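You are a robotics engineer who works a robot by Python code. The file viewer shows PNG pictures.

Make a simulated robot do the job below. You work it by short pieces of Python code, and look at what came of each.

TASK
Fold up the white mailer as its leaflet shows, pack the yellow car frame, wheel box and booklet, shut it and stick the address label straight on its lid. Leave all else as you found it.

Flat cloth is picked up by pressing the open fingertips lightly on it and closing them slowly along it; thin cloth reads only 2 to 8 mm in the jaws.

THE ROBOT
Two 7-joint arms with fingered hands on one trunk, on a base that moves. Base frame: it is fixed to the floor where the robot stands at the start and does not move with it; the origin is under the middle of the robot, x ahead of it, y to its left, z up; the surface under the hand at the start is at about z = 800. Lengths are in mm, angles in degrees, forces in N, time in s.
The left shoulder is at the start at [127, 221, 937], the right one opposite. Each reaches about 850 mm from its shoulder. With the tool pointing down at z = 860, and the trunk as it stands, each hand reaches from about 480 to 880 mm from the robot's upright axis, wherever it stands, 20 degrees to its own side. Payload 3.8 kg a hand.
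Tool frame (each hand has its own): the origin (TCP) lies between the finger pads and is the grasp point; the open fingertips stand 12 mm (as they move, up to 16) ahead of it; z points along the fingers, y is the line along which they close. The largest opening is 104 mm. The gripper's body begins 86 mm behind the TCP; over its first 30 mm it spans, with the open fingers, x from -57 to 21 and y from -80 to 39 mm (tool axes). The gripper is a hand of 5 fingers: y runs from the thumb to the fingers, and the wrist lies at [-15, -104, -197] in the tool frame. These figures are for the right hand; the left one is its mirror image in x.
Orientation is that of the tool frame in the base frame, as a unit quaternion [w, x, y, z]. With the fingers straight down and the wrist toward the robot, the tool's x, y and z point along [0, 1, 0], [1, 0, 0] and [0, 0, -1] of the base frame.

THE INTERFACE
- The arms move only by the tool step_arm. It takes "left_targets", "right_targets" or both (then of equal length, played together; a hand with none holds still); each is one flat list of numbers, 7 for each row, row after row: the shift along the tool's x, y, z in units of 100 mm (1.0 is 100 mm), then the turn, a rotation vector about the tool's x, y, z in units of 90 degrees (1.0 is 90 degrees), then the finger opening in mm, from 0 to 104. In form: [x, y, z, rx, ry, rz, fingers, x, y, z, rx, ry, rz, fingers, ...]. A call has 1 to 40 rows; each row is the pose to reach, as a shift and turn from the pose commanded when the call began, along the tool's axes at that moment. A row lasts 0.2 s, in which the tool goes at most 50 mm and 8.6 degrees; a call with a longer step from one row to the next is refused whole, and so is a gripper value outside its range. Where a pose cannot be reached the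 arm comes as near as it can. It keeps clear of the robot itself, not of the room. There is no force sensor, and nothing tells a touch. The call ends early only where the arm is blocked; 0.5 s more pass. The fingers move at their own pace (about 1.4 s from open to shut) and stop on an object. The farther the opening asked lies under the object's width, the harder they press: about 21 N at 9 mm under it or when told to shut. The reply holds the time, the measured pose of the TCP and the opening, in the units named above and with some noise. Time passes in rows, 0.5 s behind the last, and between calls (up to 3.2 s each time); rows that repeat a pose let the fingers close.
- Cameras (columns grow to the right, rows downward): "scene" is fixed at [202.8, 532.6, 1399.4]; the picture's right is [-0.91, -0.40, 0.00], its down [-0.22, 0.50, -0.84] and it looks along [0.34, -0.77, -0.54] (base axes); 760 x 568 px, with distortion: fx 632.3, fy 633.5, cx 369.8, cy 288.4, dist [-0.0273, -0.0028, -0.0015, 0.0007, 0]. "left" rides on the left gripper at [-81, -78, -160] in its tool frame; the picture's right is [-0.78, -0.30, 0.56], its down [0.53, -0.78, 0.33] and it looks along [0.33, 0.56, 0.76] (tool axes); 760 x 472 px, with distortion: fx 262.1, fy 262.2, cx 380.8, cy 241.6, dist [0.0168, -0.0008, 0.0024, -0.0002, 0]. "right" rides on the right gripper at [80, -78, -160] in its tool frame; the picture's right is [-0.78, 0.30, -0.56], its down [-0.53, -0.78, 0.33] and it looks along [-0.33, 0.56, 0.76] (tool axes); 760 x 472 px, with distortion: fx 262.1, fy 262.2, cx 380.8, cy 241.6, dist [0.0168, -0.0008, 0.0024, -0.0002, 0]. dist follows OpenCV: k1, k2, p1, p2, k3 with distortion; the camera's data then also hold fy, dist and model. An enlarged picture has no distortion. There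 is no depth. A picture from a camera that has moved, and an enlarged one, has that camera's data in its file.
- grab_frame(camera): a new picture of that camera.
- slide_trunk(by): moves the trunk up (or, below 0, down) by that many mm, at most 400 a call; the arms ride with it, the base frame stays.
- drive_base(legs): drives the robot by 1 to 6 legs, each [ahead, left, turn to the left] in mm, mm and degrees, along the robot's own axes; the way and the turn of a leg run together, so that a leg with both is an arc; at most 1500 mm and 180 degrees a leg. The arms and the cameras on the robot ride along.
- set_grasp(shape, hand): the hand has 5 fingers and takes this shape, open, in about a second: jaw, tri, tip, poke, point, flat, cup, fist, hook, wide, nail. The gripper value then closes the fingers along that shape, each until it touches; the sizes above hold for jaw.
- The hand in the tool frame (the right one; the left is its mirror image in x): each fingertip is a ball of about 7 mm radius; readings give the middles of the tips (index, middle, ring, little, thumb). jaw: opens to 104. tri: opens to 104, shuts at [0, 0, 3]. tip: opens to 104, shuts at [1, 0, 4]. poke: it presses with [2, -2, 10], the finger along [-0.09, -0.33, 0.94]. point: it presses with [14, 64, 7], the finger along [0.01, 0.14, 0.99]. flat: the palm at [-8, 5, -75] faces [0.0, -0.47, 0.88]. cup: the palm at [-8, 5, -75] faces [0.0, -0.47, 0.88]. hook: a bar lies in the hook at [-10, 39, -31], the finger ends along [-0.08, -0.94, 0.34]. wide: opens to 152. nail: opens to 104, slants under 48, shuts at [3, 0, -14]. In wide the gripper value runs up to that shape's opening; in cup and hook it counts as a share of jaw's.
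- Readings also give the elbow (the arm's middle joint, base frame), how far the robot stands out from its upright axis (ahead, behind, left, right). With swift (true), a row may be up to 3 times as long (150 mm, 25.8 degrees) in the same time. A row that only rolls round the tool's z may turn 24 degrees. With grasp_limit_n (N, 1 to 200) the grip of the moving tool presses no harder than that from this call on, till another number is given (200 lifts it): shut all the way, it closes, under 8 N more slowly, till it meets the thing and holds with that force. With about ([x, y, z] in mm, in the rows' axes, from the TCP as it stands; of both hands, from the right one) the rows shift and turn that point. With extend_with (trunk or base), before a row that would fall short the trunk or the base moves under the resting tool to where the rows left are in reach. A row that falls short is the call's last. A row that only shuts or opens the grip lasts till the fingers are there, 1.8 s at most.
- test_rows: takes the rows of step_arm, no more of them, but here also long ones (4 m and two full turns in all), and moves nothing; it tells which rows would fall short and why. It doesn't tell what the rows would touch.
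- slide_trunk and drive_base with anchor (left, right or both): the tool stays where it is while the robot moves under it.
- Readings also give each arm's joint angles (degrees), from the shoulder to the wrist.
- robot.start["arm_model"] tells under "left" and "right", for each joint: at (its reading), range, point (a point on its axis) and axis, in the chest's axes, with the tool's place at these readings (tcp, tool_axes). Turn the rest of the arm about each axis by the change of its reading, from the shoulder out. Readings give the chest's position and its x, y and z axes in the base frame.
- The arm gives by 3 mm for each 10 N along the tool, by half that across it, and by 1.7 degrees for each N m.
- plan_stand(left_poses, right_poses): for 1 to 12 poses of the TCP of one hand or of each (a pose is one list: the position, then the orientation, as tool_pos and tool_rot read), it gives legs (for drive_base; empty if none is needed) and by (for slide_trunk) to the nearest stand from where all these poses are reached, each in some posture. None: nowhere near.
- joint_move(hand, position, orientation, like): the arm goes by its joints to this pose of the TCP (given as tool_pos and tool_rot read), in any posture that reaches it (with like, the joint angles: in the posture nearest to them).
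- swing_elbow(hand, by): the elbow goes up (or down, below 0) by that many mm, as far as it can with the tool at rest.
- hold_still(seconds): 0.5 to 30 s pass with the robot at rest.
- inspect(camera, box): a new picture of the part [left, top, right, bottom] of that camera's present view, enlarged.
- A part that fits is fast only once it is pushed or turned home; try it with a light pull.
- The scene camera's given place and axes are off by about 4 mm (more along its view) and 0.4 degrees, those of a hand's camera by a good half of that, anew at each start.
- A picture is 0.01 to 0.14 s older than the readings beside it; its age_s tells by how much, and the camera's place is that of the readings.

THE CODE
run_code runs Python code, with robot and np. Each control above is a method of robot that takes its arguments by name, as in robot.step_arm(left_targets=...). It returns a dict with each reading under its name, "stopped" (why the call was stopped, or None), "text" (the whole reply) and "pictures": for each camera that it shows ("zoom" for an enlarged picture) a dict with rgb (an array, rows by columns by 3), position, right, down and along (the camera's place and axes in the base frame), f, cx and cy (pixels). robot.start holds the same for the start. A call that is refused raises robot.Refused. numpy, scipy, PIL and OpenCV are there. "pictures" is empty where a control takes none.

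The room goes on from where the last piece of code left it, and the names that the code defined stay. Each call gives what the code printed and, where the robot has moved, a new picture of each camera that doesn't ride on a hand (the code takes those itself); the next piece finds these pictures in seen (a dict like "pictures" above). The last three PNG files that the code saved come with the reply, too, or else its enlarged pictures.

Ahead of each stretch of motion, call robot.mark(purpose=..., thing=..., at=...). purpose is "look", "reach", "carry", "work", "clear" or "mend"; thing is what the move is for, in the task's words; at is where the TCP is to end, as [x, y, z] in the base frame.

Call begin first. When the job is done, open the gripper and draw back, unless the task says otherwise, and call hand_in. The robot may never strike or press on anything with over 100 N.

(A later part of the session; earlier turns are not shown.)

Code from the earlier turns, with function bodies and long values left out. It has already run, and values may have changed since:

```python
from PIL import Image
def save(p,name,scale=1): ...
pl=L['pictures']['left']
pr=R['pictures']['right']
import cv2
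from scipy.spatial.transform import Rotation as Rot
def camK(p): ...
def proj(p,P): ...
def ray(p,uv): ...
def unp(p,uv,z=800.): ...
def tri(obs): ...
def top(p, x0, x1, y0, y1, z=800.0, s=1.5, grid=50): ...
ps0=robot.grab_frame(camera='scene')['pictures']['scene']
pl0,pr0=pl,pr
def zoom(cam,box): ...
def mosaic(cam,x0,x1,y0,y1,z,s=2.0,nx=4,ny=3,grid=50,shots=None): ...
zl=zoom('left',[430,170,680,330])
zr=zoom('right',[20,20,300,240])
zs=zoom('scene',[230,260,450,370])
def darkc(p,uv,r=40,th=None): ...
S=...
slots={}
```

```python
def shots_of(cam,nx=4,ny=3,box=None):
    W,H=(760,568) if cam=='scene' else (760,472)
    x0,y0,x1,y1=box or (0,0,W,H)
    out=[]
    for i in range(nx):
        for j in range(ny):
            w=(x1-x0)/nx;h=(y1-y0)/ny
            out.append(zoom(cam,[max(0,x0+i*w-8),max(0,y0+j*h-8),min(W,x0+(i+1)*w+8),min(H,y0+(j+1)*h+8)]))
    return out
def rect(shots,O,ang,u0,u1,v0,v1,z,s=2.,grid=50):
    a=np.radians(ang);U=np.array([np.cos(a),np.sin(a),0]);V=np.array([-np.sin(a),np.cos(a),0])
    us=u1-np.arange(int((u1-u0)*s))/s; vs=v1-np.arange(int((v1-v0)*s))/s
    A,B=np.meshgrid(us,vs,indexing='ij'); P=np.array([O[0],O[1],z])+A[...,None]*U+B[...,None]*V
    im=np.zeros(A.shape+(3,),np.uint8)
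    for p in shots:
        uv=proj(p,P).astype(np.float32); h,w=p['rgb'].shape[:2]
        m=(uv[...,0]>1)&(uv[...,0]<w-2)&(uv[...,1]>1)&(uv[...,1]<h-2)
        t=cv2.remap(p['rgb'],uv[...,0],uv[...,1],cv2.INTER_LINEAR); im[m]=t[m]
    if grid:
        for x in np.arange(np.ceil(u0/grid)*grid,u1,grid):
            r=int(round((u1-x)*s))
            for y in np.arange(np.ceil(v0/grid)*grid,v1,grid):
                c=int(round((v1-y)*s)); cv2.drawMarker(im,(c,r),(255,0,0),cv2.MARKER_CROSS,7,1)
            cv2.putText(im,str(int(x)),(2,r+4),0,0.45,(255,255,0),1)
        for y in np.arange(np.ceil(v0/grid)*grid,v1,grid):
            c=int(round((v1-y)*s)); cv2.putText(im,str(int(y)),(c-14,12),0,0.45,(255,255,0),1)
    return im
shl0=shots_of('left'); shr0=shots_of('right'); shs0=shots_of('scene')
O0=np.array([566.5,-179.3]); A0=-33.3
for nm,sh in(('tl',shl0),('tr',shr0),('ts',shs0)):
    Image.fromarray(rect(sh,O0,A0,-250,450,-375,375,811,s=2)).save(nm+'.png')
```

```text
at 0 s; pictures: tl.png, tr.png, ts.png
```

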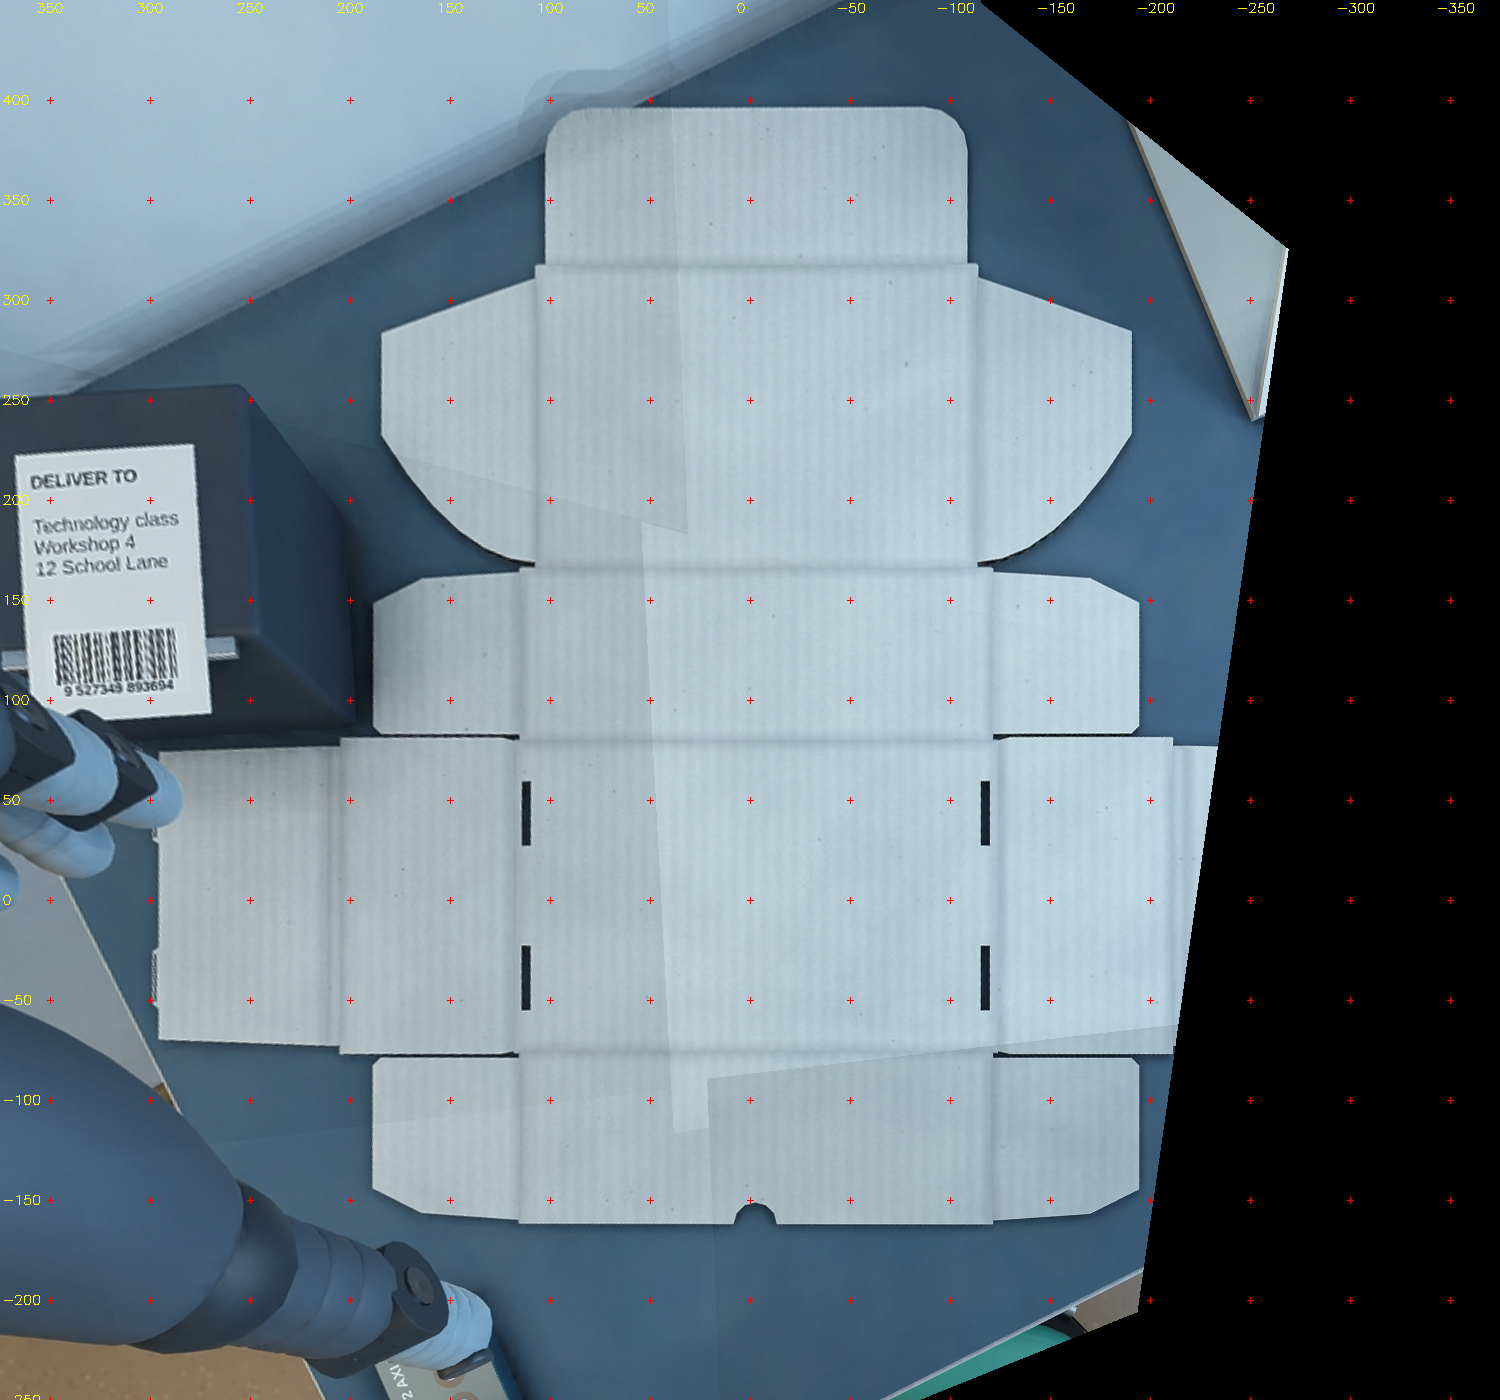

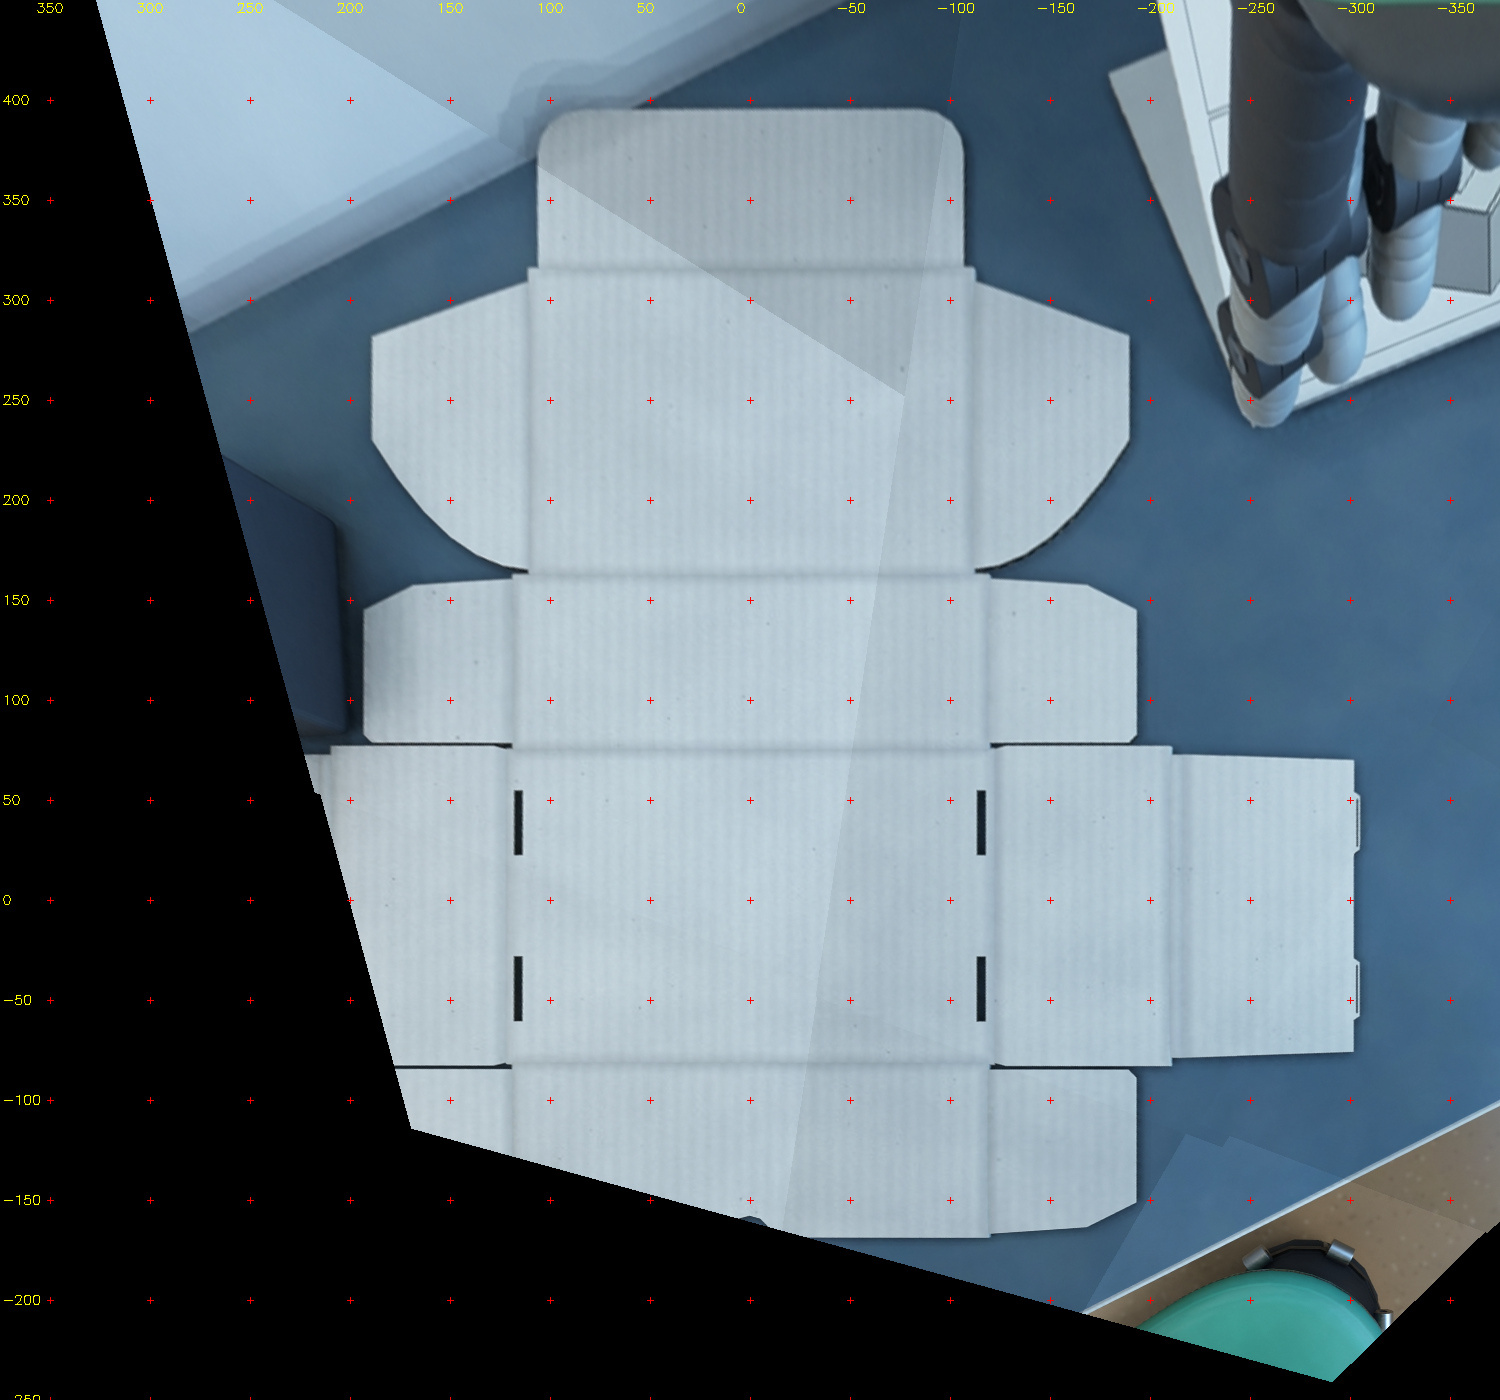

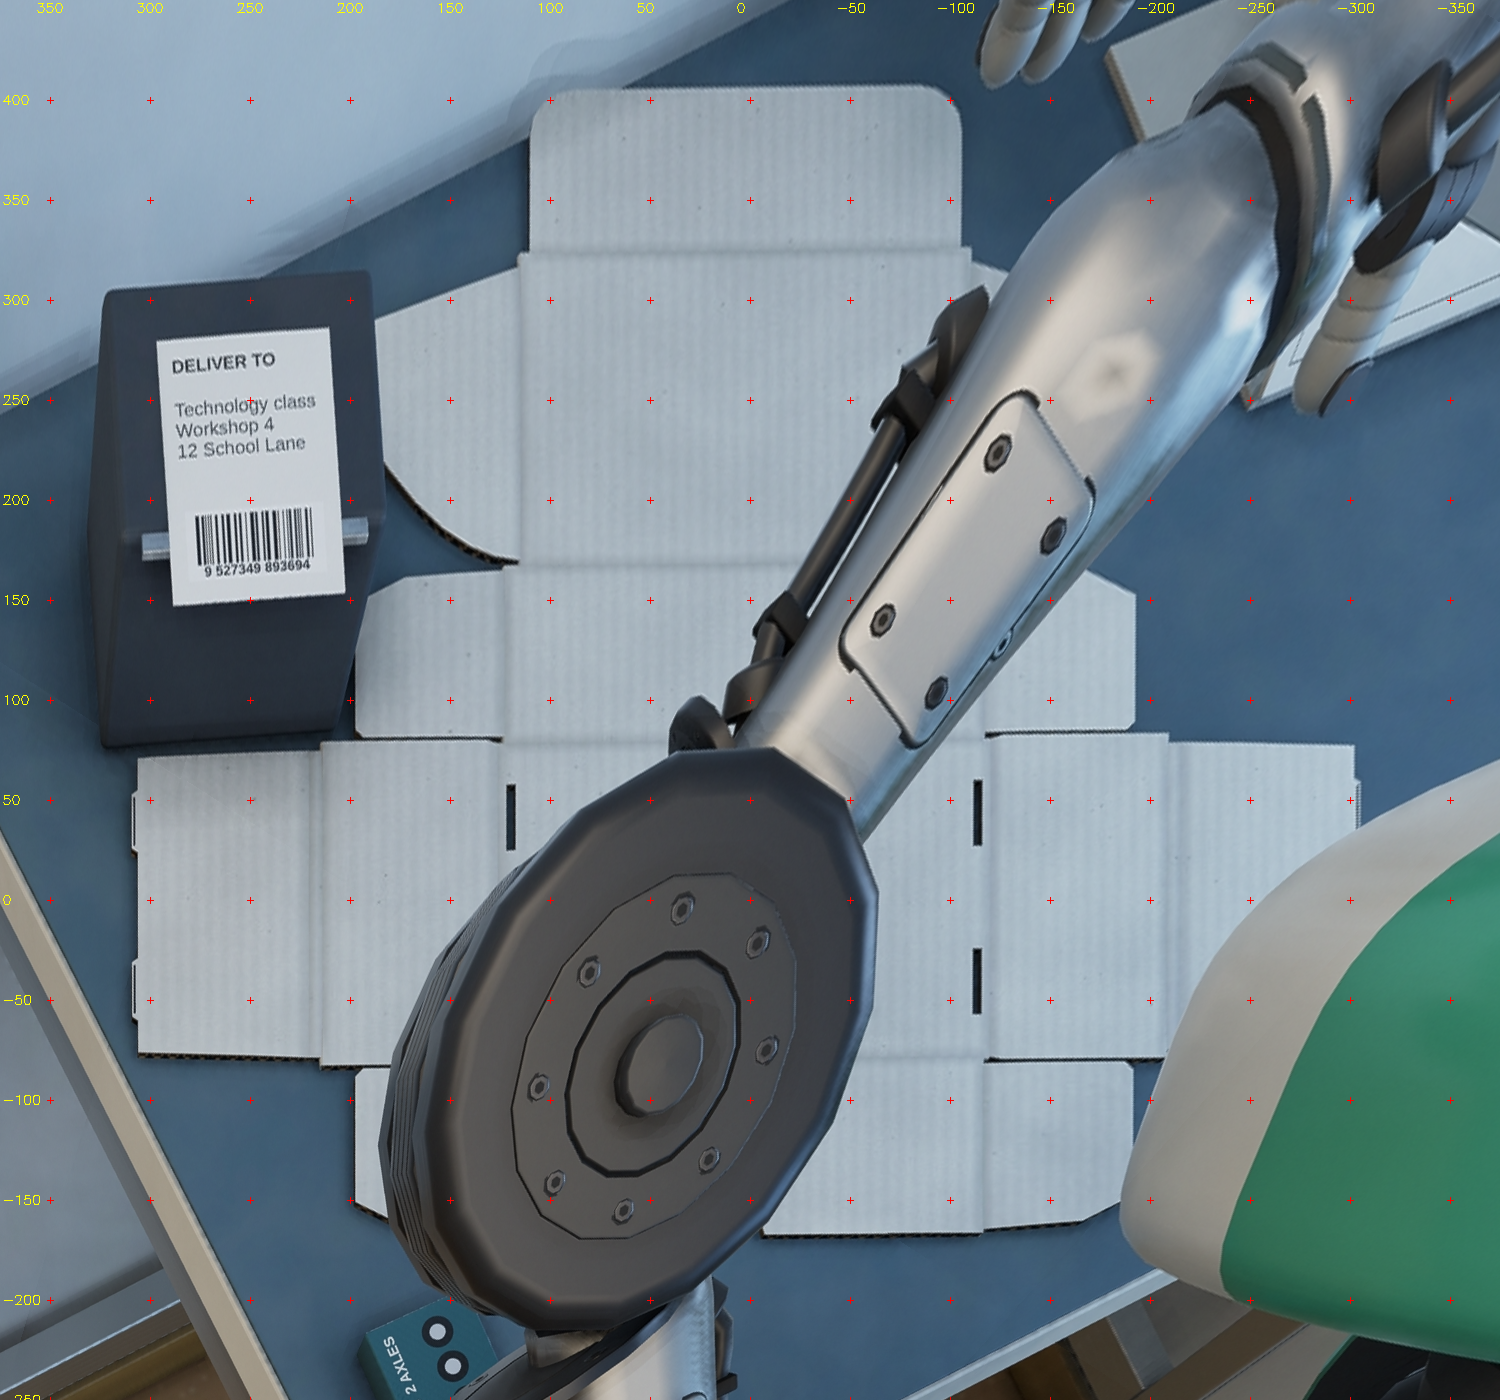

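```python
z1=zoom('scene',[0,280,260,568]); z2=zoom('scene',[270,380,520,568]); z3=zoom('right',[0,300,200,472])
save(z1,'z1.png');save(z2,'z2.png');save(z3,'z3.png')
for nm,uv in (('rearleft corner',(5,361)),('frontleft',(388,561)),('front edge',(527,345))): print(nm,unp(ps0,uv,808).round())
print('right leg foot',unp(ps0,(545,418),0).round())
for z in (50,100,200,300): print(z,unp(pr0,(100,400),z).round(),unp(pr0,(73,410),z).round(),unp(pl0,(720,460),z).round())
print('table edges by left cam',unp(pl0,[(345,177),(398,471),(500,470),(759,451)],808).round())
print('right cam',unp(pr0,[(0,315),(330,471),(529,440)],808).round())
```

```text
rearleft corner [986.  94. 808.]
frontleft [345. 164. 808.]
front edge [ 291. -257.  808.]
right leg foot [ 282. -992.   -0.]
50 [ 161. -243.   50.] [ 128. -208.   50.] [ 113. -292.   50.]
100 [ 168. -248.  100.] [ 136. -214.  100.] [ 126. -285.  100.]
200 [ 182. -259.  200.] [ 153. -228.  200.] [ 151. -273.  200.]
300 [ 195. -269.  300.] [ 170. -242.  300.] [ 176. -261.  300.]
table edges by left cam [[ 979.   75.  808.]
 [ 362.  151.  808.]
 [ 334.    3.  808.]
 [ 306. -227.  808.]]
right cam [[  302.  -218.   808.]
 [  261.  -581.   808.]
 [  398. -1010.   808.]]
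at 0 s; pictures: z1.png, z2.png, z3.png
```

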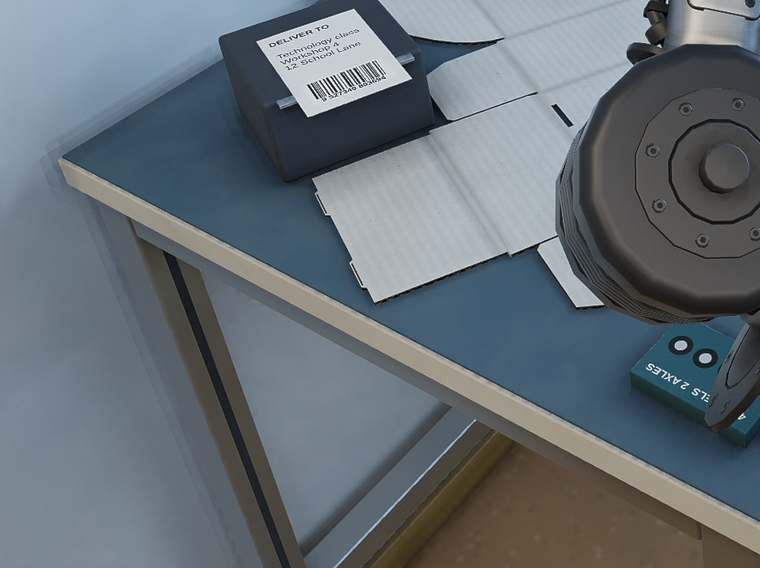

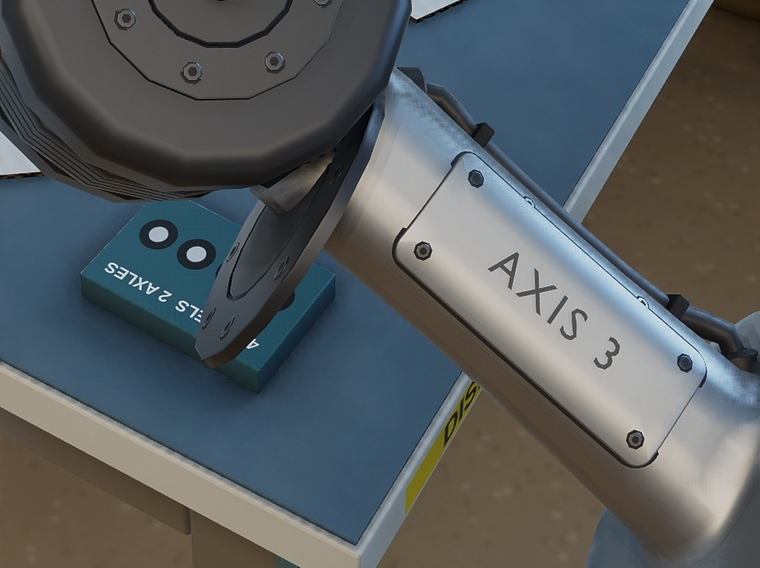

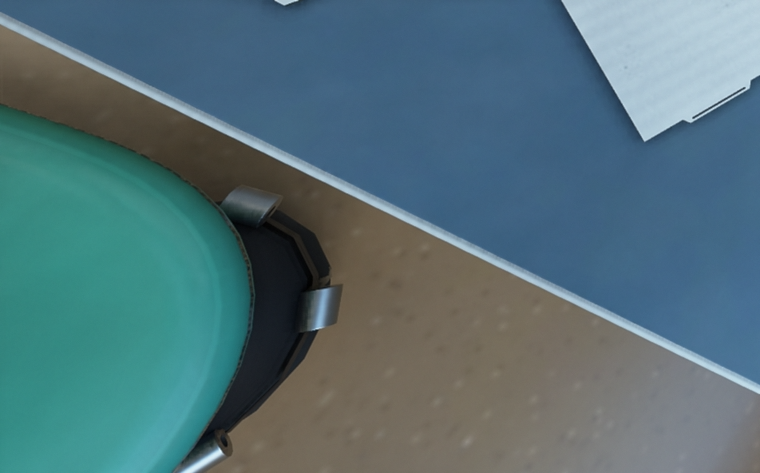

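```python
AM=robot.start['arm_model']
def rv(a,t):
    a=np.asarray(a,float);a=a/np.linalg.norm(a);K=np.array([[0,-a[2],a[1]],[a[2],0,-a[0]],[-a[1],a[0],0]])
    return np.eye(3)+np.sin(t)*K+(1-np.cos(t))*K@K
def fk(h,q):
    m=AM[h];R=np.eye(3);t=np.zeros(3);pts=[];axs=[]
    for i in range(7):
        p=np.array(m['point'][i]);a=np.array(m['axis'][i])
        pts.append(R@p+t);axs.append(R@a)
        Ri=rv(a,np.radians(q[i]-m['at'][i])); t=t+R@(p-Ri@p);R=R@Ri
    return R@np.array(m['tcp'])+t,R@np.array(m['tool_axes']).T,np.array(pts),np.array(axs)
def chest_of(r): return np.array(r['chest position']),np.array(r['chest axes']).T
def q2R(q): return Rot.from_quat([q[1],q[2],q[3],q[0]]).as_matrix()
def R2q(R):
    q=Rot.from_matrix(R).as_quat(); return [float(q[3]),float(q[0]),float(q[1]),float(q[2])]
from scipy.optimize import least_squares
def ik(h,P,Rt,ch,q0,margin=3,reg=0.02):
    c,Rc=ch; p=Rc.T@(np.asarray(P)-c);Rr=Rc.T@Rt
    rg=np.array(AM[h]['range']);lo=rg[:,0]+margin;hi=rg[:,1]-margin
    q0=np.clip(q0,lo+.01,hi-.01)
    def f(q):
        t,R,_,_=fk(h,q); return np.r_[t-p,Rot.from_matrix(R@Rr.T).as_rotvec()*200,reg*(q-q0)]
    s=least_squares(f,q0,bounds=(lo,hi),max_nfev=60)
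    t,R,pts,_=fk(h,s.x)
    return s.x,np.linalg.norm(s.fun[:3]),np.degrees(np.linalg.norm(s.fun[3:6])/200),Rc@pts[3]+c
st=robot.start; ch0=chest_of(st)
for h in('left','right'):
    t,R,pts,_=fk(h,st[h+'_joint angles']); print(ch0[1]@t+ch0[0],ch0[1]@pts[3]+ch0[0],ch0[1]@pts[5]+ch0[0])
class Fr:
    def __init__(s,O,ang,z): s.O=np.array([O[0],O[1],z],float); s.ang=ang; s.R=rv([0,0,1],np.radians(ang))
    def p(s,u,v=None,w=None):
        x=np.array([u,v,w],float) if v is not None else np.asarray(u,float); return s.O+x@s.R.T
    def inv(s,P): return (np.asarray(P,float)-s.O)@s.R
    def ori(s,yaw=0,pitch=0,roll=0):
        # yaw: heading of tool y; pitch>0: fingers tilt toward tool y (forward); roll>0: fingers tilt toward tool +x (left)
        R0=np.array([[0,1,0],[1,0,0],[0,0,-1.]])
        return s.R@rv([0,0,1],np.radians(yaw))@R0@rv([1,0,0],-np.radians(pitch))@rv([0,1,0],np.radians(roll))
B=Fr(O0,A0,808.)
print(B.ori(0,30).round(2))
for zz in (200,300): print(unp(pl0,[(540,470),(620,465),(700,458)],zz).round(), unp(pr0,[(0,345),(50,360),(73,410),(50,465)],zz).round())
lp=[list(B.p(0,304,10))+R2q(B.ori(-80,15)),list(B.p(-40,40,10))+R2q(B.ori(-30,0)),list(B.p(0,120,100))+R2q(B.ori(-90,0))]
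rp=[list(B.p(0,-304,10))+R2q(B.ori(80,15)),list(B.p(250,-189,10))+R2q(B.ori(60,15)),list(B.p(-170,-60,10))+R2q(B.ori(0,15))]
print(robot.plan_stand(left_poses=[[float(x) for x in p] for p in lp],right_poses=[[float(x) for x in p] for p in rp])['text'])
```

```text
[ 492.20609317  -63.26412265 1081.540954  ] [ 371.09447984  226.35523903 1097.99172004] [ 387.86101146  -48.28210603 1278.84913904]
[ 395.5006727  -445.14843105 1034.50800223] [ 142.7780896  -513.69711067  942.80572763] [ 291.21663242 -460.04576908 1231.85662128]
[[ 0.55  0.72  0.42]
 [ 0.84 -0.48 -0.27]
 [ 0.    0.5  -0.87]]
[[ 201.  101.  200.]
 [ 176.  -89.  200.]
 [ 160. -244.  200.]] [[ 226.  -33.  200.]
 [ 226. -123.  200.]
 [ 153. -228.  200.]
 [  61. -263.  200.]]
[[ 222.   77.  300.]
 [ 199.  -94.  300.]
 [ 184. -234.  300.]] [[ 235.  -67.  300.]
 [ 235. -147.  300.]
 [ 170. -242.  300.]
 [  87. -273.  300.]]
legs: None
by: None
at 0 s; pictures: scene
```

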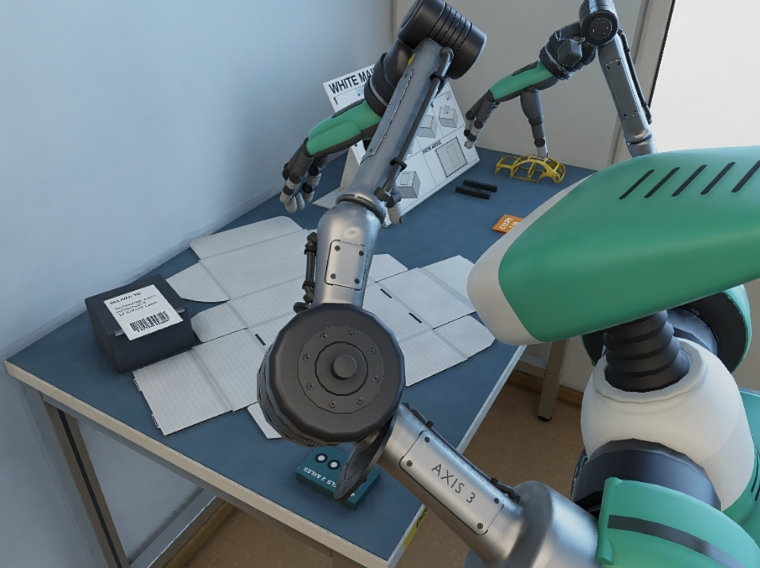

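```python
def chest_at(x,y,hd,dz=0,bow=None,dx=0):
    Rz=rv([0,0,1],np.radians(hd)); c=np.array([x,y,0])+Rz@np.array([88+dx,0,952.6+dz])
    Rc=ch0[1] if bow is None else rv([0,1,0],np.radians(bow))
    return c,Rz@Rc
rng=np.random.default_rng(0)
seeds={'left':[np.array(s,float) for s in ([90,50,-50,80,-90,-60,0],[145,6,-63,82,79,-115,72],[60,60,-50,90,80,-80,0],[90,40,-60,60,90,-70,60],[90,40,-60,60,90,-70,-60])],
       'right':[np.array(s,float) for s in ([33,86,54,108,95,-115,16],[60,60,50,90,90,-80,0],[90,40,60,60,90,-70,60],[90,40,60,60,90,-70,-60])]}
def best_ik(h,P,R,ch):
    out=[ik(h,P,R,ch,s) for s in seeds[h]]
    return min(out,key=lambda o:o[1]+3*o[2])
tests=[('left',(0,304,10),(-80,15)),('left',(0,304,10),(-60,15)),('left',(-40,40,10),(-30,0)),('left',(0,120,100),(-90,0)),('left',(0,120,40),(-90,0)),('left',(0,150,170),(-90,0)),
('right',(0,-304,10),(80,15)),('right',(250,-189,10),(60,15)),('right',(250,-189,10),(90,15)),('right',(-170,-60,10),(0,15)),('right',(0,-120,40),(90,0))]
for (su,sv,hd,dz) in ((-580,-20,-33,0),(-580,-20,-33,150),(-520,-40,-33,150)):
    p=B.p(su,sv,0); ch=chest_at(p[0],p[1],hd,dz); print('stand',p.round(),hd,dz)
    for h,P,o in tests:
        q,e,a,el=best_ik(h,B.p(P),B.ori(*o),ch); print('  ',h,P,o,q.round(),round(e,1),round(a,1),B.inv(el).round())
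```

```text
stand [ 71. 122. 808.] -33 0
   left (0, 304, 10) (-80, 15) [ 86.  66. -44.  79. 124. -89. -67.] 0.0 0.0 [-328.  462.   83.]
   left (0, 304, 10) (-60, 15) [ 59.  66. -12.  95. 109. -79. -45.] 0.0 0.0 [-365.  467.   44.]
   left (-40, 40, 10) (-30, 0) [104.  46. -65. 121.  68. -81.  42.] 0.0 0.0 [-238.  395.  101.]
   left (0, 120, 100) (-90, 0) [109.  41. -53.  84. 109. -97. -41.] 0.0 0.0 [-220.  375.  123.]
   left (0, 120, 40) (-90, 0) [102.  44. -54.  89. 107. -91. -44.] 0.0 0.0 [-233.  388.   95.]
   left (0, 150, 170) (-90, 0) [ 118.   38.  -51.   74.  111. -105.  -42.] 0.0 0.0 [-216.  366.  161.]
   right (0, -304, 10) (80, 15) [  68.   35.    4.   86.   89. -112.  -54.] 0.0 0.0 [-271. -410.  -25.]
   right (250, -189, 10) (60, 15) [114.  12. -38.  11.  86. -72. -68.] 12.0 3.8 [-165. -279.  148.]
   right (250, -189, 10) (90, 15) [115.  13. -49.  11. 101. -83. -89.] 47.0 15.0 [-165. -282.  148.]
   right (-170, -60, 10) (0, 15) [ 126.   28.  -84.  141.   62. -112.  107.] 21.9 6.9 [-188. -348.  188.]
   right (0, -120, 40) (90, 0) [  84.   20.  -22.   90.   79. -112.  -39.] 0.0 0.0 [-201. -329.   11.]
stand [ 71. 122. 808.] -33 150
   left (0, 304, 10) (-80, 15) [ 71.  65. -47.  77. 124. -77. -82.] 0.0 0.0 [-340.  457.  193.]
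   left (0, 304, 10) (-60, 15) [ 70.  78. -56.  92. 129. -52. -69.] 0.0 0.0 [-385.  482.  230.]
   left (-40, 40, 10) (-30, 0) [ 66.  40. -51. 122.  41. -78.  32.] 0.0 0.0 [-287.  374.  112.]
   left (0, 120, 100) (-90, 0) [ 92.  47. -57.  92. 103. -83. -49.] 0.0 0.0 [-250.  399.  210.]
   left (0, 120, 40) (-90, 0) [ 86.  47. -59.  92. 101. -77. -53.] 0.0 0.0 [-259.  400.  190.]
   left (0, 150, 170) (-90, 0) [ 99.  48. -53.  89. 108. -91. -48.] 0.0 0.0 [-248.  404.  238.]
   right (0, -304, 10) (80, 15) [  51.   30.    8.   83.   79. -105.  -71.] 0.0 0.0 [-315. -387.   66.]
   right (250, -189, 10) (60, 15) [101.  12. -43.  11.  96. -61. -79.] 16.1 4.7 [-168. -278.  229.]
   right (250, -189, 10) (90, 15) [103.  13. -63.  11. 115. -73. -99.] 50.4 15.7 [-167. -279.  235.]
   right (-170, -60, 10) (0, 15) [ 13.   7. -51. 141. -44. -91.  35.] 17.2 4.1 [-495. -251.  -12.]
   right (0, -120, 40) (90, 0) [  64.   19.  -20.   93.   67. -103.  -52.] 0.0 0.0 [-256. -326.   80.]
stand [110.  73. 808.] -33 150
   left (0, 304, 10) (-80, 15) [ 72.  80. -59.  89. 137. -70. -88.] 0.0 0.0 [-334.  466.  240.]
   left (0, 304, 10) (-60, 15) [ 80.  91. -73. 102. 141. -47. -78.] 0.0 0.0 [-375.  475.  273.]
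   left (-40, 40, 10) (-30, 0) [ 58.  49. -48. 135.  39. -79.  36.] 0.0 0.0 [-266.  387.  115.]
   left (0, 120, 100) (-90, 0) [ 74.  51. -37. 108.  98. -89. -44.] 0.0 0.0 [-233.  399.  169.]
   left (0, 120, 40) (-90, 0) [ 68.  52. -39. 107.  95. -83. -49.] 0.0 0.0 [-249.  402.  153.]
   left (0, 150, 170) (-90, 0) [ 81.  52. -32. 104. 104. -98. -42.] 0.0 0.0 [-222.  402.  193.]
   right (0, -304, 10) (80, 15) [  37.   32.   11.  100.   85. -102.  -65.] 0.0 0.0 [-313. -419.   45.]
   right (250, -189, 10) (60, 15) [ 80.   7.   2.  45.  49. -79. -66.] 0.0 0.0 [-139. -294.  139.]
   right (250, -189, 10) (90, 15) [103.  12. -61.  11. 113. -81. -98.] 22.3 7.1 [-107. -295.  232.]
   right (-170, -60, 10) (0, 15) [ 11.  10. -67. 141. -58. -97.  43.] 20.9 5.8 [-449. -282.   -9.]
   right (0, -120, 40) (90, 0) [ 59.  28. -26. 108.  74. -97. -41.] 0.0 0.0 [-223. -386.   77.]
at 0 s; pictures: none, as the robot has not moved
```

```python
z1=zoom('right',[310,320,410,410]); z2=zoom('right',[370,180,480,270]); z3=zoom('scene',[265,120,385,220]); z4=zoom('scene',[445,60,575,170])
def sheet(ps,name,cols=2,scale=1):
    ims=[p['rgb'] if isinstance(p,dict) else p for p in ps]
    h=max(i.shape[0] for i in ims);w=max(i.shape[1] for i in ims);rows=(len(ims)+cols-1)//cols
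    o=np.zeros((rows*h,cols*w,3),np.uint8)
    for k,i in enumerate(ims): o[(k//cols)*h:(k//cols)*h+i.shape[0],(k%cols)*w:(k%cols)*w+i.shape[1]]=i
    im=Image.fromarray(o)
    if scale!=1: im=im.resize((int(im.width*scale),int(im.height*scale)),Image.LANCZOS)
    im.save(name)
sheet([z1,z2,z3,z4],'z1.png')
```

```text
at 0 s; pictures: z1.png
```

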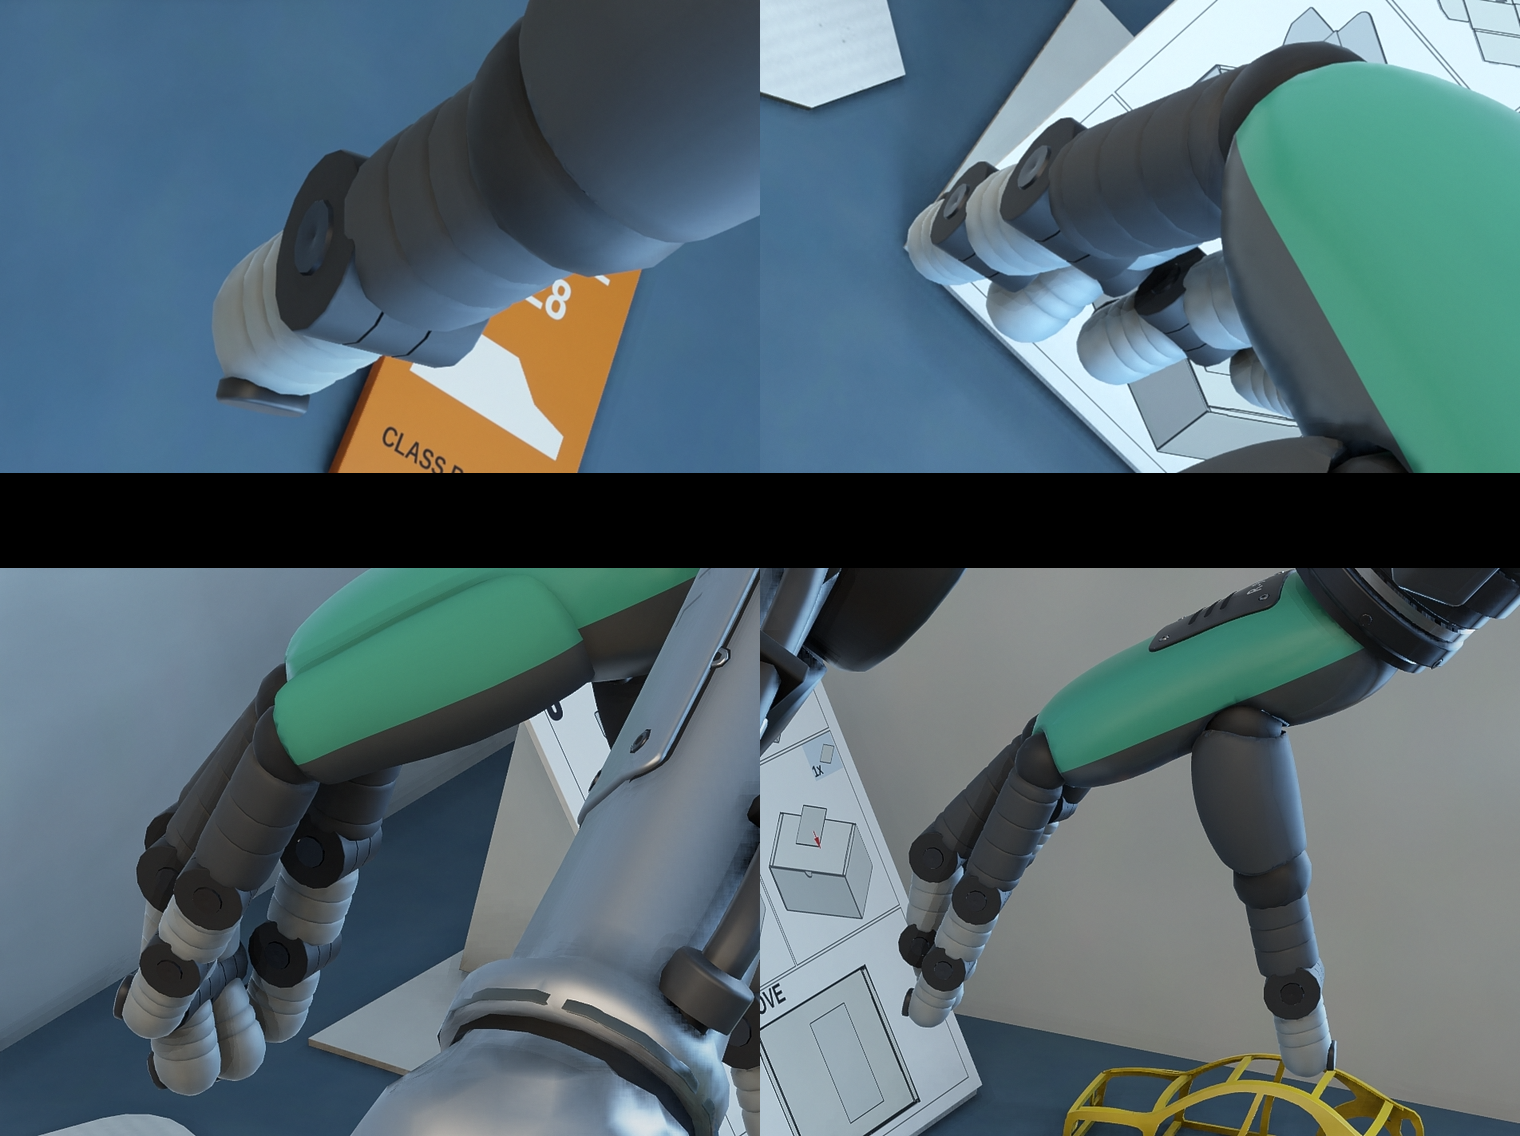

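```python
TL,e=tri([(pr0,(515.5,104.5)),(ps0,(322.5,83))]);BR=unp(ps0,(480,161),810);BL=unp(pr0,(381,229),810);print(TL,e,BR,BL)
LEAF=np.array([TL,TL+BR-BL,BR,BL])
CAM={}
for h,p in(('left',pl0),('right',pr0)):
    Rt=q2R(st[h+'_tool_rot']);t=np.array(st[h+'_tool_pos'])
    CAM[h]=dict(pos=Rt.T@(p['position']-t),R=np.array([p['right'],p['down'],p['along']])@Rt,p=p)
def fakecam(h,P,R):
    c=CAM[h];p=dict(c['p']);p['position']=P+R@c['pos'];M=c['R']@R.T;p['right'],p['down'],p['along']=M;return p
for (x,y,hd) in ((100,70,-33),(90,60,-28)):
  Rz=rv([0,0,1],np.radians(hd))
  for h in('left','right'):
    P=np.array([x,y,0])+Rz@np.array(st[h+'_tool_pos']);R=Rz@q2R(st[h+'_tool_rot'])
    print(h,P.round(),proj(fakecam(h,P,R),LEAF).round().tolist())
print(B.inv(LEAF).round())
```

```text
[ 781.52345999 -552.48205007 1071.32621435] [2.682130229588338, 2.68213022958889] [ 557.1053018  -949.22605221  810.        ] [ 624.73904892 -523.87332555  810.        ]
left [ 479. -252. 1081.] [[349.0, 25.0], [532.0, -257.0], [635.0, -51.0], [479.0, 156.0]]
right [ 189. -520. 1035.] [[336.0, -165.0], [517.0, 33.0], [438.0, 160.0], [273.0, 81.0]]
left [ 496. -227. 1081.] [[385.0, -10.0], [-10000.0, -10000.0], [713.0, -86.0], [511.0, 143.0]]
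right [ 231. -520. 1035.] [[372.0, -114.0], [538.0, 69.0], [452.0, 187.0], [294.0, 105.0]]
[[ 385. -194.  263.]
 [ 562. -587.  263.]
 [ 415. -649.    2.]
 [ 238. -256.    2.]]
at 0 s; pictures: none, as the robot has not moved
```

```python
def planeview(p,O,E1,E2,a0,a1,b0,b1,s=3,grid=20):
    # picture right = E1 (a), picture down = E2 (b)
    A,Bb=np.meshgrid(a0+np.arange(int((a1-a0)*s))/s,b0+np.arange(int((b1-b0)*s))/s)
    P=np.asarray(O)+A[...,None]*np.asarray(E1)+Bb[...,None]*np.asarray(E2)
    uv=proj(p,P).astype(np.float32); im=cv2.remap(p['rgb'],uv[...,0],uv[...,1],cv2.INTER_LINEAR)
    if grid:
        for a in np.arange(np.ceil(a0/grid)*grid,a1,grid):
            for b in np.arange(np.ceil(b0/grid)*grid,b1,grid):
                cv2.drawMarker(im,(int((a-a0)*s),int((b-b0)*s)),(255,0,0),cv2.MARKER_CROSS,5,1)
            cv2.putText(im,str(int(a)),(int((a-a0)*s)-10,12),0,0.4,(255,255,0),1)
        for b in np.arange(np.ceil(b0/grid)*grid,b1,grid): cv2.putText(im,str(int(b)),(2,int((b-b0)*s)+4),0,0.4,(255,255,0),1)
    return im
z=zoom('scene',[440,0,660,170]);Rt=q2R(st['right_tool_rot']);t=np.array(st['right_tool_pos'])
im=planeview(z,t+Rt[:,0]*3,Rt[:,1],Rt[:,2],-190,100,-270,30,s=3.5)
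Image.fromarray(im).save('z1.png')
z=zoom('scene',[270,0,500,230]);save(z,'z2.png',1.5)
```

```text
at 0 s; pictures: z1.png, z2.png
```

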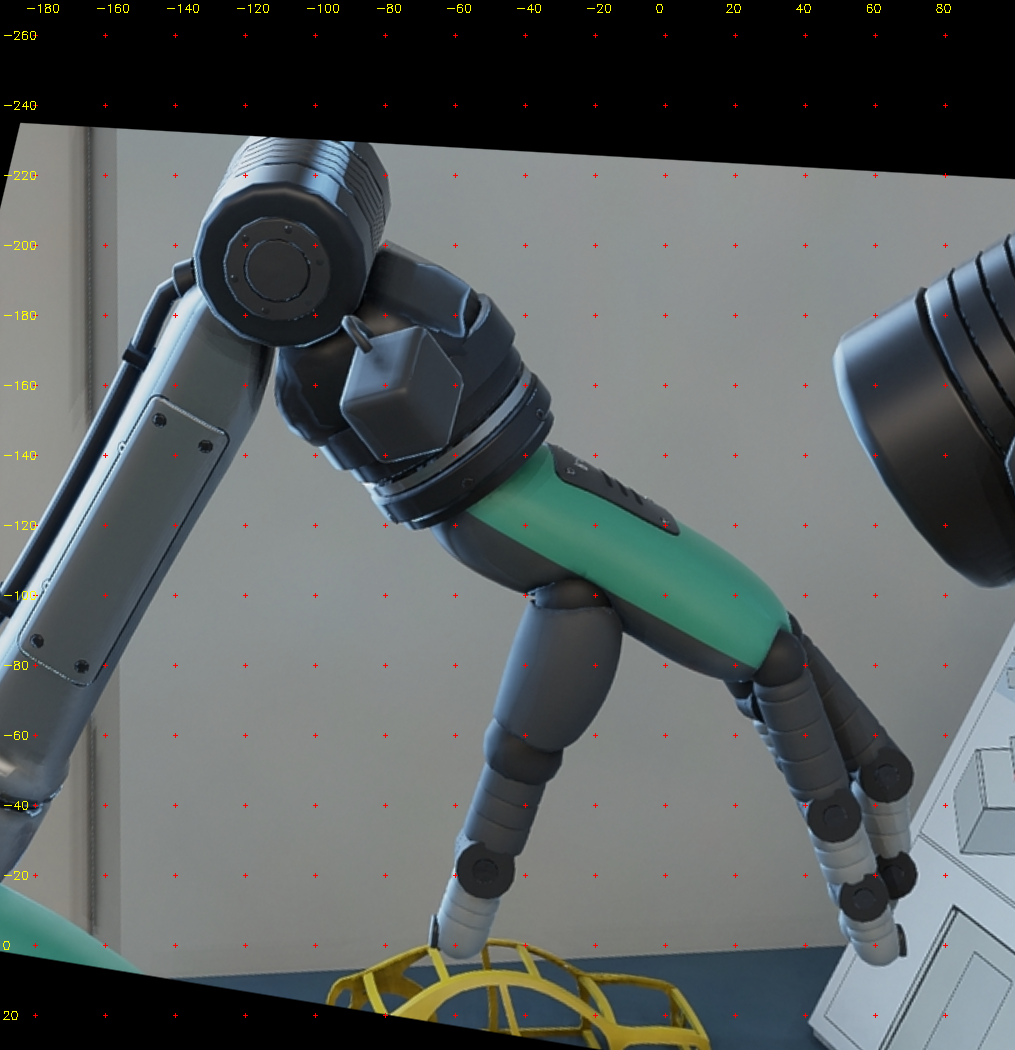

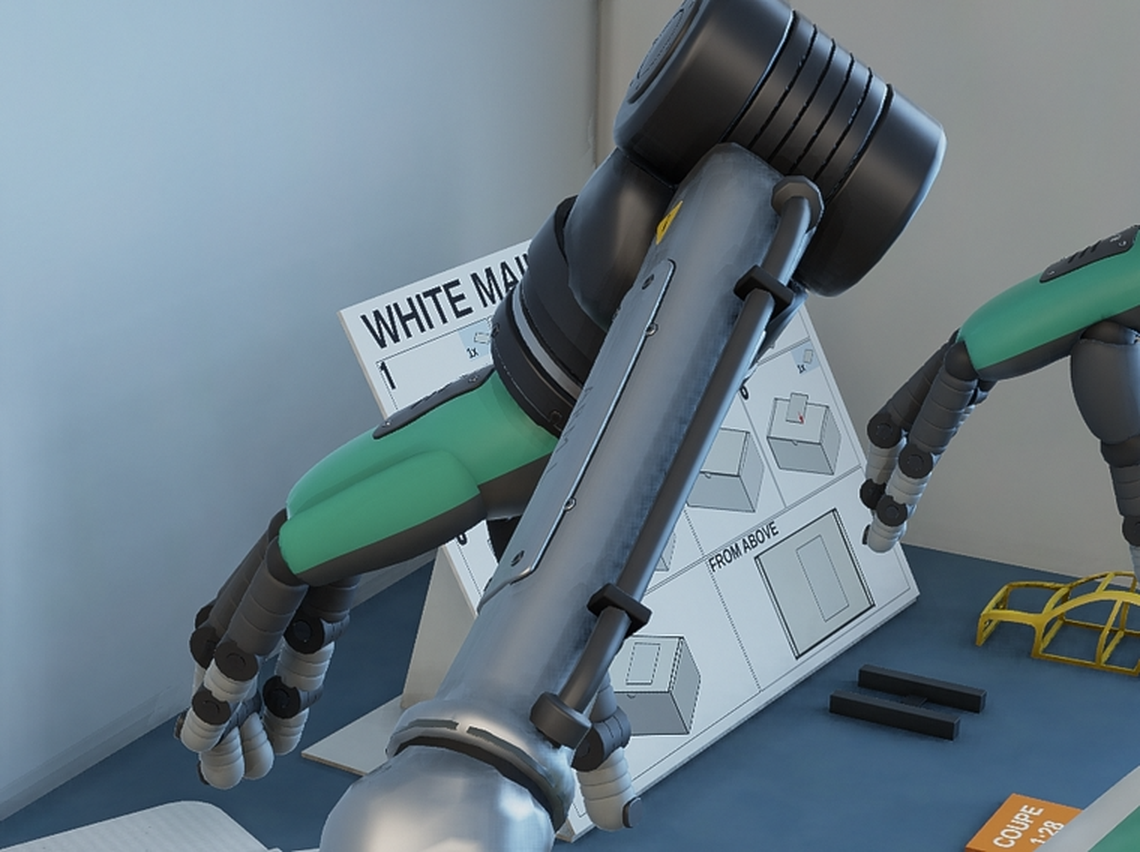

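```python
from scipy.spatial.transform import Slerp
CMD={}; LAST={'r':st}
def sync(r=None,hands=('left','right')):
    r=r or LAST['r']
    for h in hands:
        o=CMD[h][2] if h in CMD else 104.
        CMD[h]=(np.array(r[h+'_tool_pos'],float),q2R(r[h+'_tool_rot']),o)
sync(st)
def ang(Ra,Rb): return np.degrees(np.linalg.norm(Rot.from_matrix(Ra.T@Rb).as_rotvec()))
def lerp(a,b,t):
    r=Rot.from_matrix(a[1].T@b[1]).as_rotvec()
    return (a[0]+(b[0]-a[0])*t,a[1]@Rot.from_rotvec(r*t).as_matrix(),a[2]+(b[2]-a[2])*t)
def fill(h,wps,start=None):
    cur=start or CMD[h];out=[cur]
    for w in wps:
        w=tuple(w)+(None,)*(3-len(w))
        cur=(np.array(w[0],float) if w[0] is not None else cur[0],w[1] if w[1] is not None else cur[1],float(w[2]) if w[2] is not None else cur[2]);out.append(cur)
    return out
def path(h,wps,v=35.,w=7.5,g=15.,start=None,n=None):
    # even pace along the waypoints
    P=fill(h,wps,start)
    d=[max(np.linalg.norm(b[0]-a[0])/v,ang(a[1],b[1])/w,abs(b[2]-a[2])/g,1e-6) for a,b in zip(P,P[1:])]
    s=np.r_[0,np.cumsum(d)];N=n or max(1,int(np.ceil(s[-1]-1e-6)));out=[]
    for t in np.linspace(0,s[-1],N+1)[1:]:
        i=min(np.searchsorted(s,t,side='right')-1,len(d)-1);out.append(lerp(P[i],P[i+1],min(1,(t-s[i])/d[i])))
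    return out
def chain(h,*segs):
    out=[];cur=CMD[h]
    for wps,kw in segs:
        p=path(h,wps,start=cur,**kw);out+=p;cur=p[-1]
    return out
def rows(h,poses):
    p0,R0,_=CMD[h];o=[]
    for p,R,g in poses:
        o+=list(R0.T@(p-p0)/100)+list(Rot.from_matrix(R0.T@R).as_rotvec()/(np.pi/2))+[g]
    return [float(x) for x in o]
def report(r,F=None):
    F=F or B
    for h in('left','right'):
        p=np.array(r[h+'_tool_pos']);R=q2R(r[h+'_tool_rot'])
        print(h,'uvw',F.inv(p).round(1),'err',((p-CMD[h][0])@F.R).round(1),'ang %.1f'%ang(R,CMD[h][1]),'open',r[h+'_opening'],'q',np.round(r[h+'_joint angles']).astype(int).tolist(),'elb',F.inv(r[h+'_elbow']).round())
    if r['stopped']: print('STOPPED',r['stopped'])
def play(left=None,right=None,quiet=False,**kw):
    n=max(len(left or []),len(right or []))
    if left: left=left+[left[-1]]*(n-len(left))
    if right: right=right+[right[-1]]*(n-len(right))
    for i in range(0,n,40):
        a={}
        if left: a['left_targets']=rows('left',left[i:i+40])
        if right: a['right_targets']=rows('right',right[i:i+40])
        r=robot.step_arm(**a,**kw);LAST['r']=r
        if left: CMD['left']=left[i:i+40][-1]
        if right: CMD['right']=right[i:i+40][-1]
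        if r['stopped']:
            print(r['text']);break
    if not quiet: report(r)
    return r
def test(left=None,right=None):
    n=max(len(left or []),len(right or []));a={}
    idx=np.unique(np.linspace(0,n-1,min(n,40)).round().astype(int))
    for h,p in(('left',left),('right',right)):
        if p: p=p+[p[-1]]*(n-len(p));a[h+'_targets']=rows(h,[p[i] for i in idx])
    t=robot.test_rows(**a)['text'];print(t);return t
def simq(h,poses,ch=None,q=None,every=3,F=None):
    ch=ch or chest_of(LAST['r']);q=np.array(q if q is not None else LAST['r'][h+'_joint angles'],float)
    for i,(p,R,g) in enumerate(poses):
        q,e,a,el=ik(h,p,R,ch,q)
        if i%every==0 or i==len(poses)-1 or e>1: print(i,q.round().astype(int).tolist(),'%.1f %.1f'%(e,a),(F or B).inv(el).round())
    return q
W=Fr((0,0),0,0)
def mark(purpose,thing,at): robot.mark(purpose=purpose,thing=thing,at=[float(round(x,1)) for x in at])
pL=path('left',[(np.array([530,90,900.]),W.ori(-80,0),70)],v=30,w=6)
print(len(pL));test(left=pL);simq('left',pL,F=W)
```

```text
14
every row is in reach
left fingertips at the last pose, as now bent (base frame): [[534.0, 31.0, 898.0], [551.0, 33.0, 897.0], [568.0, 35.0, 901.0], [582.0, 41.0, 920.0], [519.0, 148.0, 899.0]]
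0 [143, 10, -62, 87, 80, -112, 68] 0.0 0.0 [ 377.  249. 1086.]
3 [133, 21, -59, 99, 82, -103, 53] 0.0 0.0 [ 388.  305. 1039.]
6 [123, 31, -55, 105, 86, -96, 35] 0.0 0.0 [384. 350. 992.]
9 [113, 38, -51, 107, 92, -90, 13] 0.0 0.0 [371. 382. 950.]
12 [105, 42, -48, 105, 100, -90, -11] 0.0 0.0 [358. 401. 917.]
13 [103, 43, -48, 103, 102, -90, -19] 0.0 0.0 [355. 404. 909.]
at 0 s; pictures: scene
```

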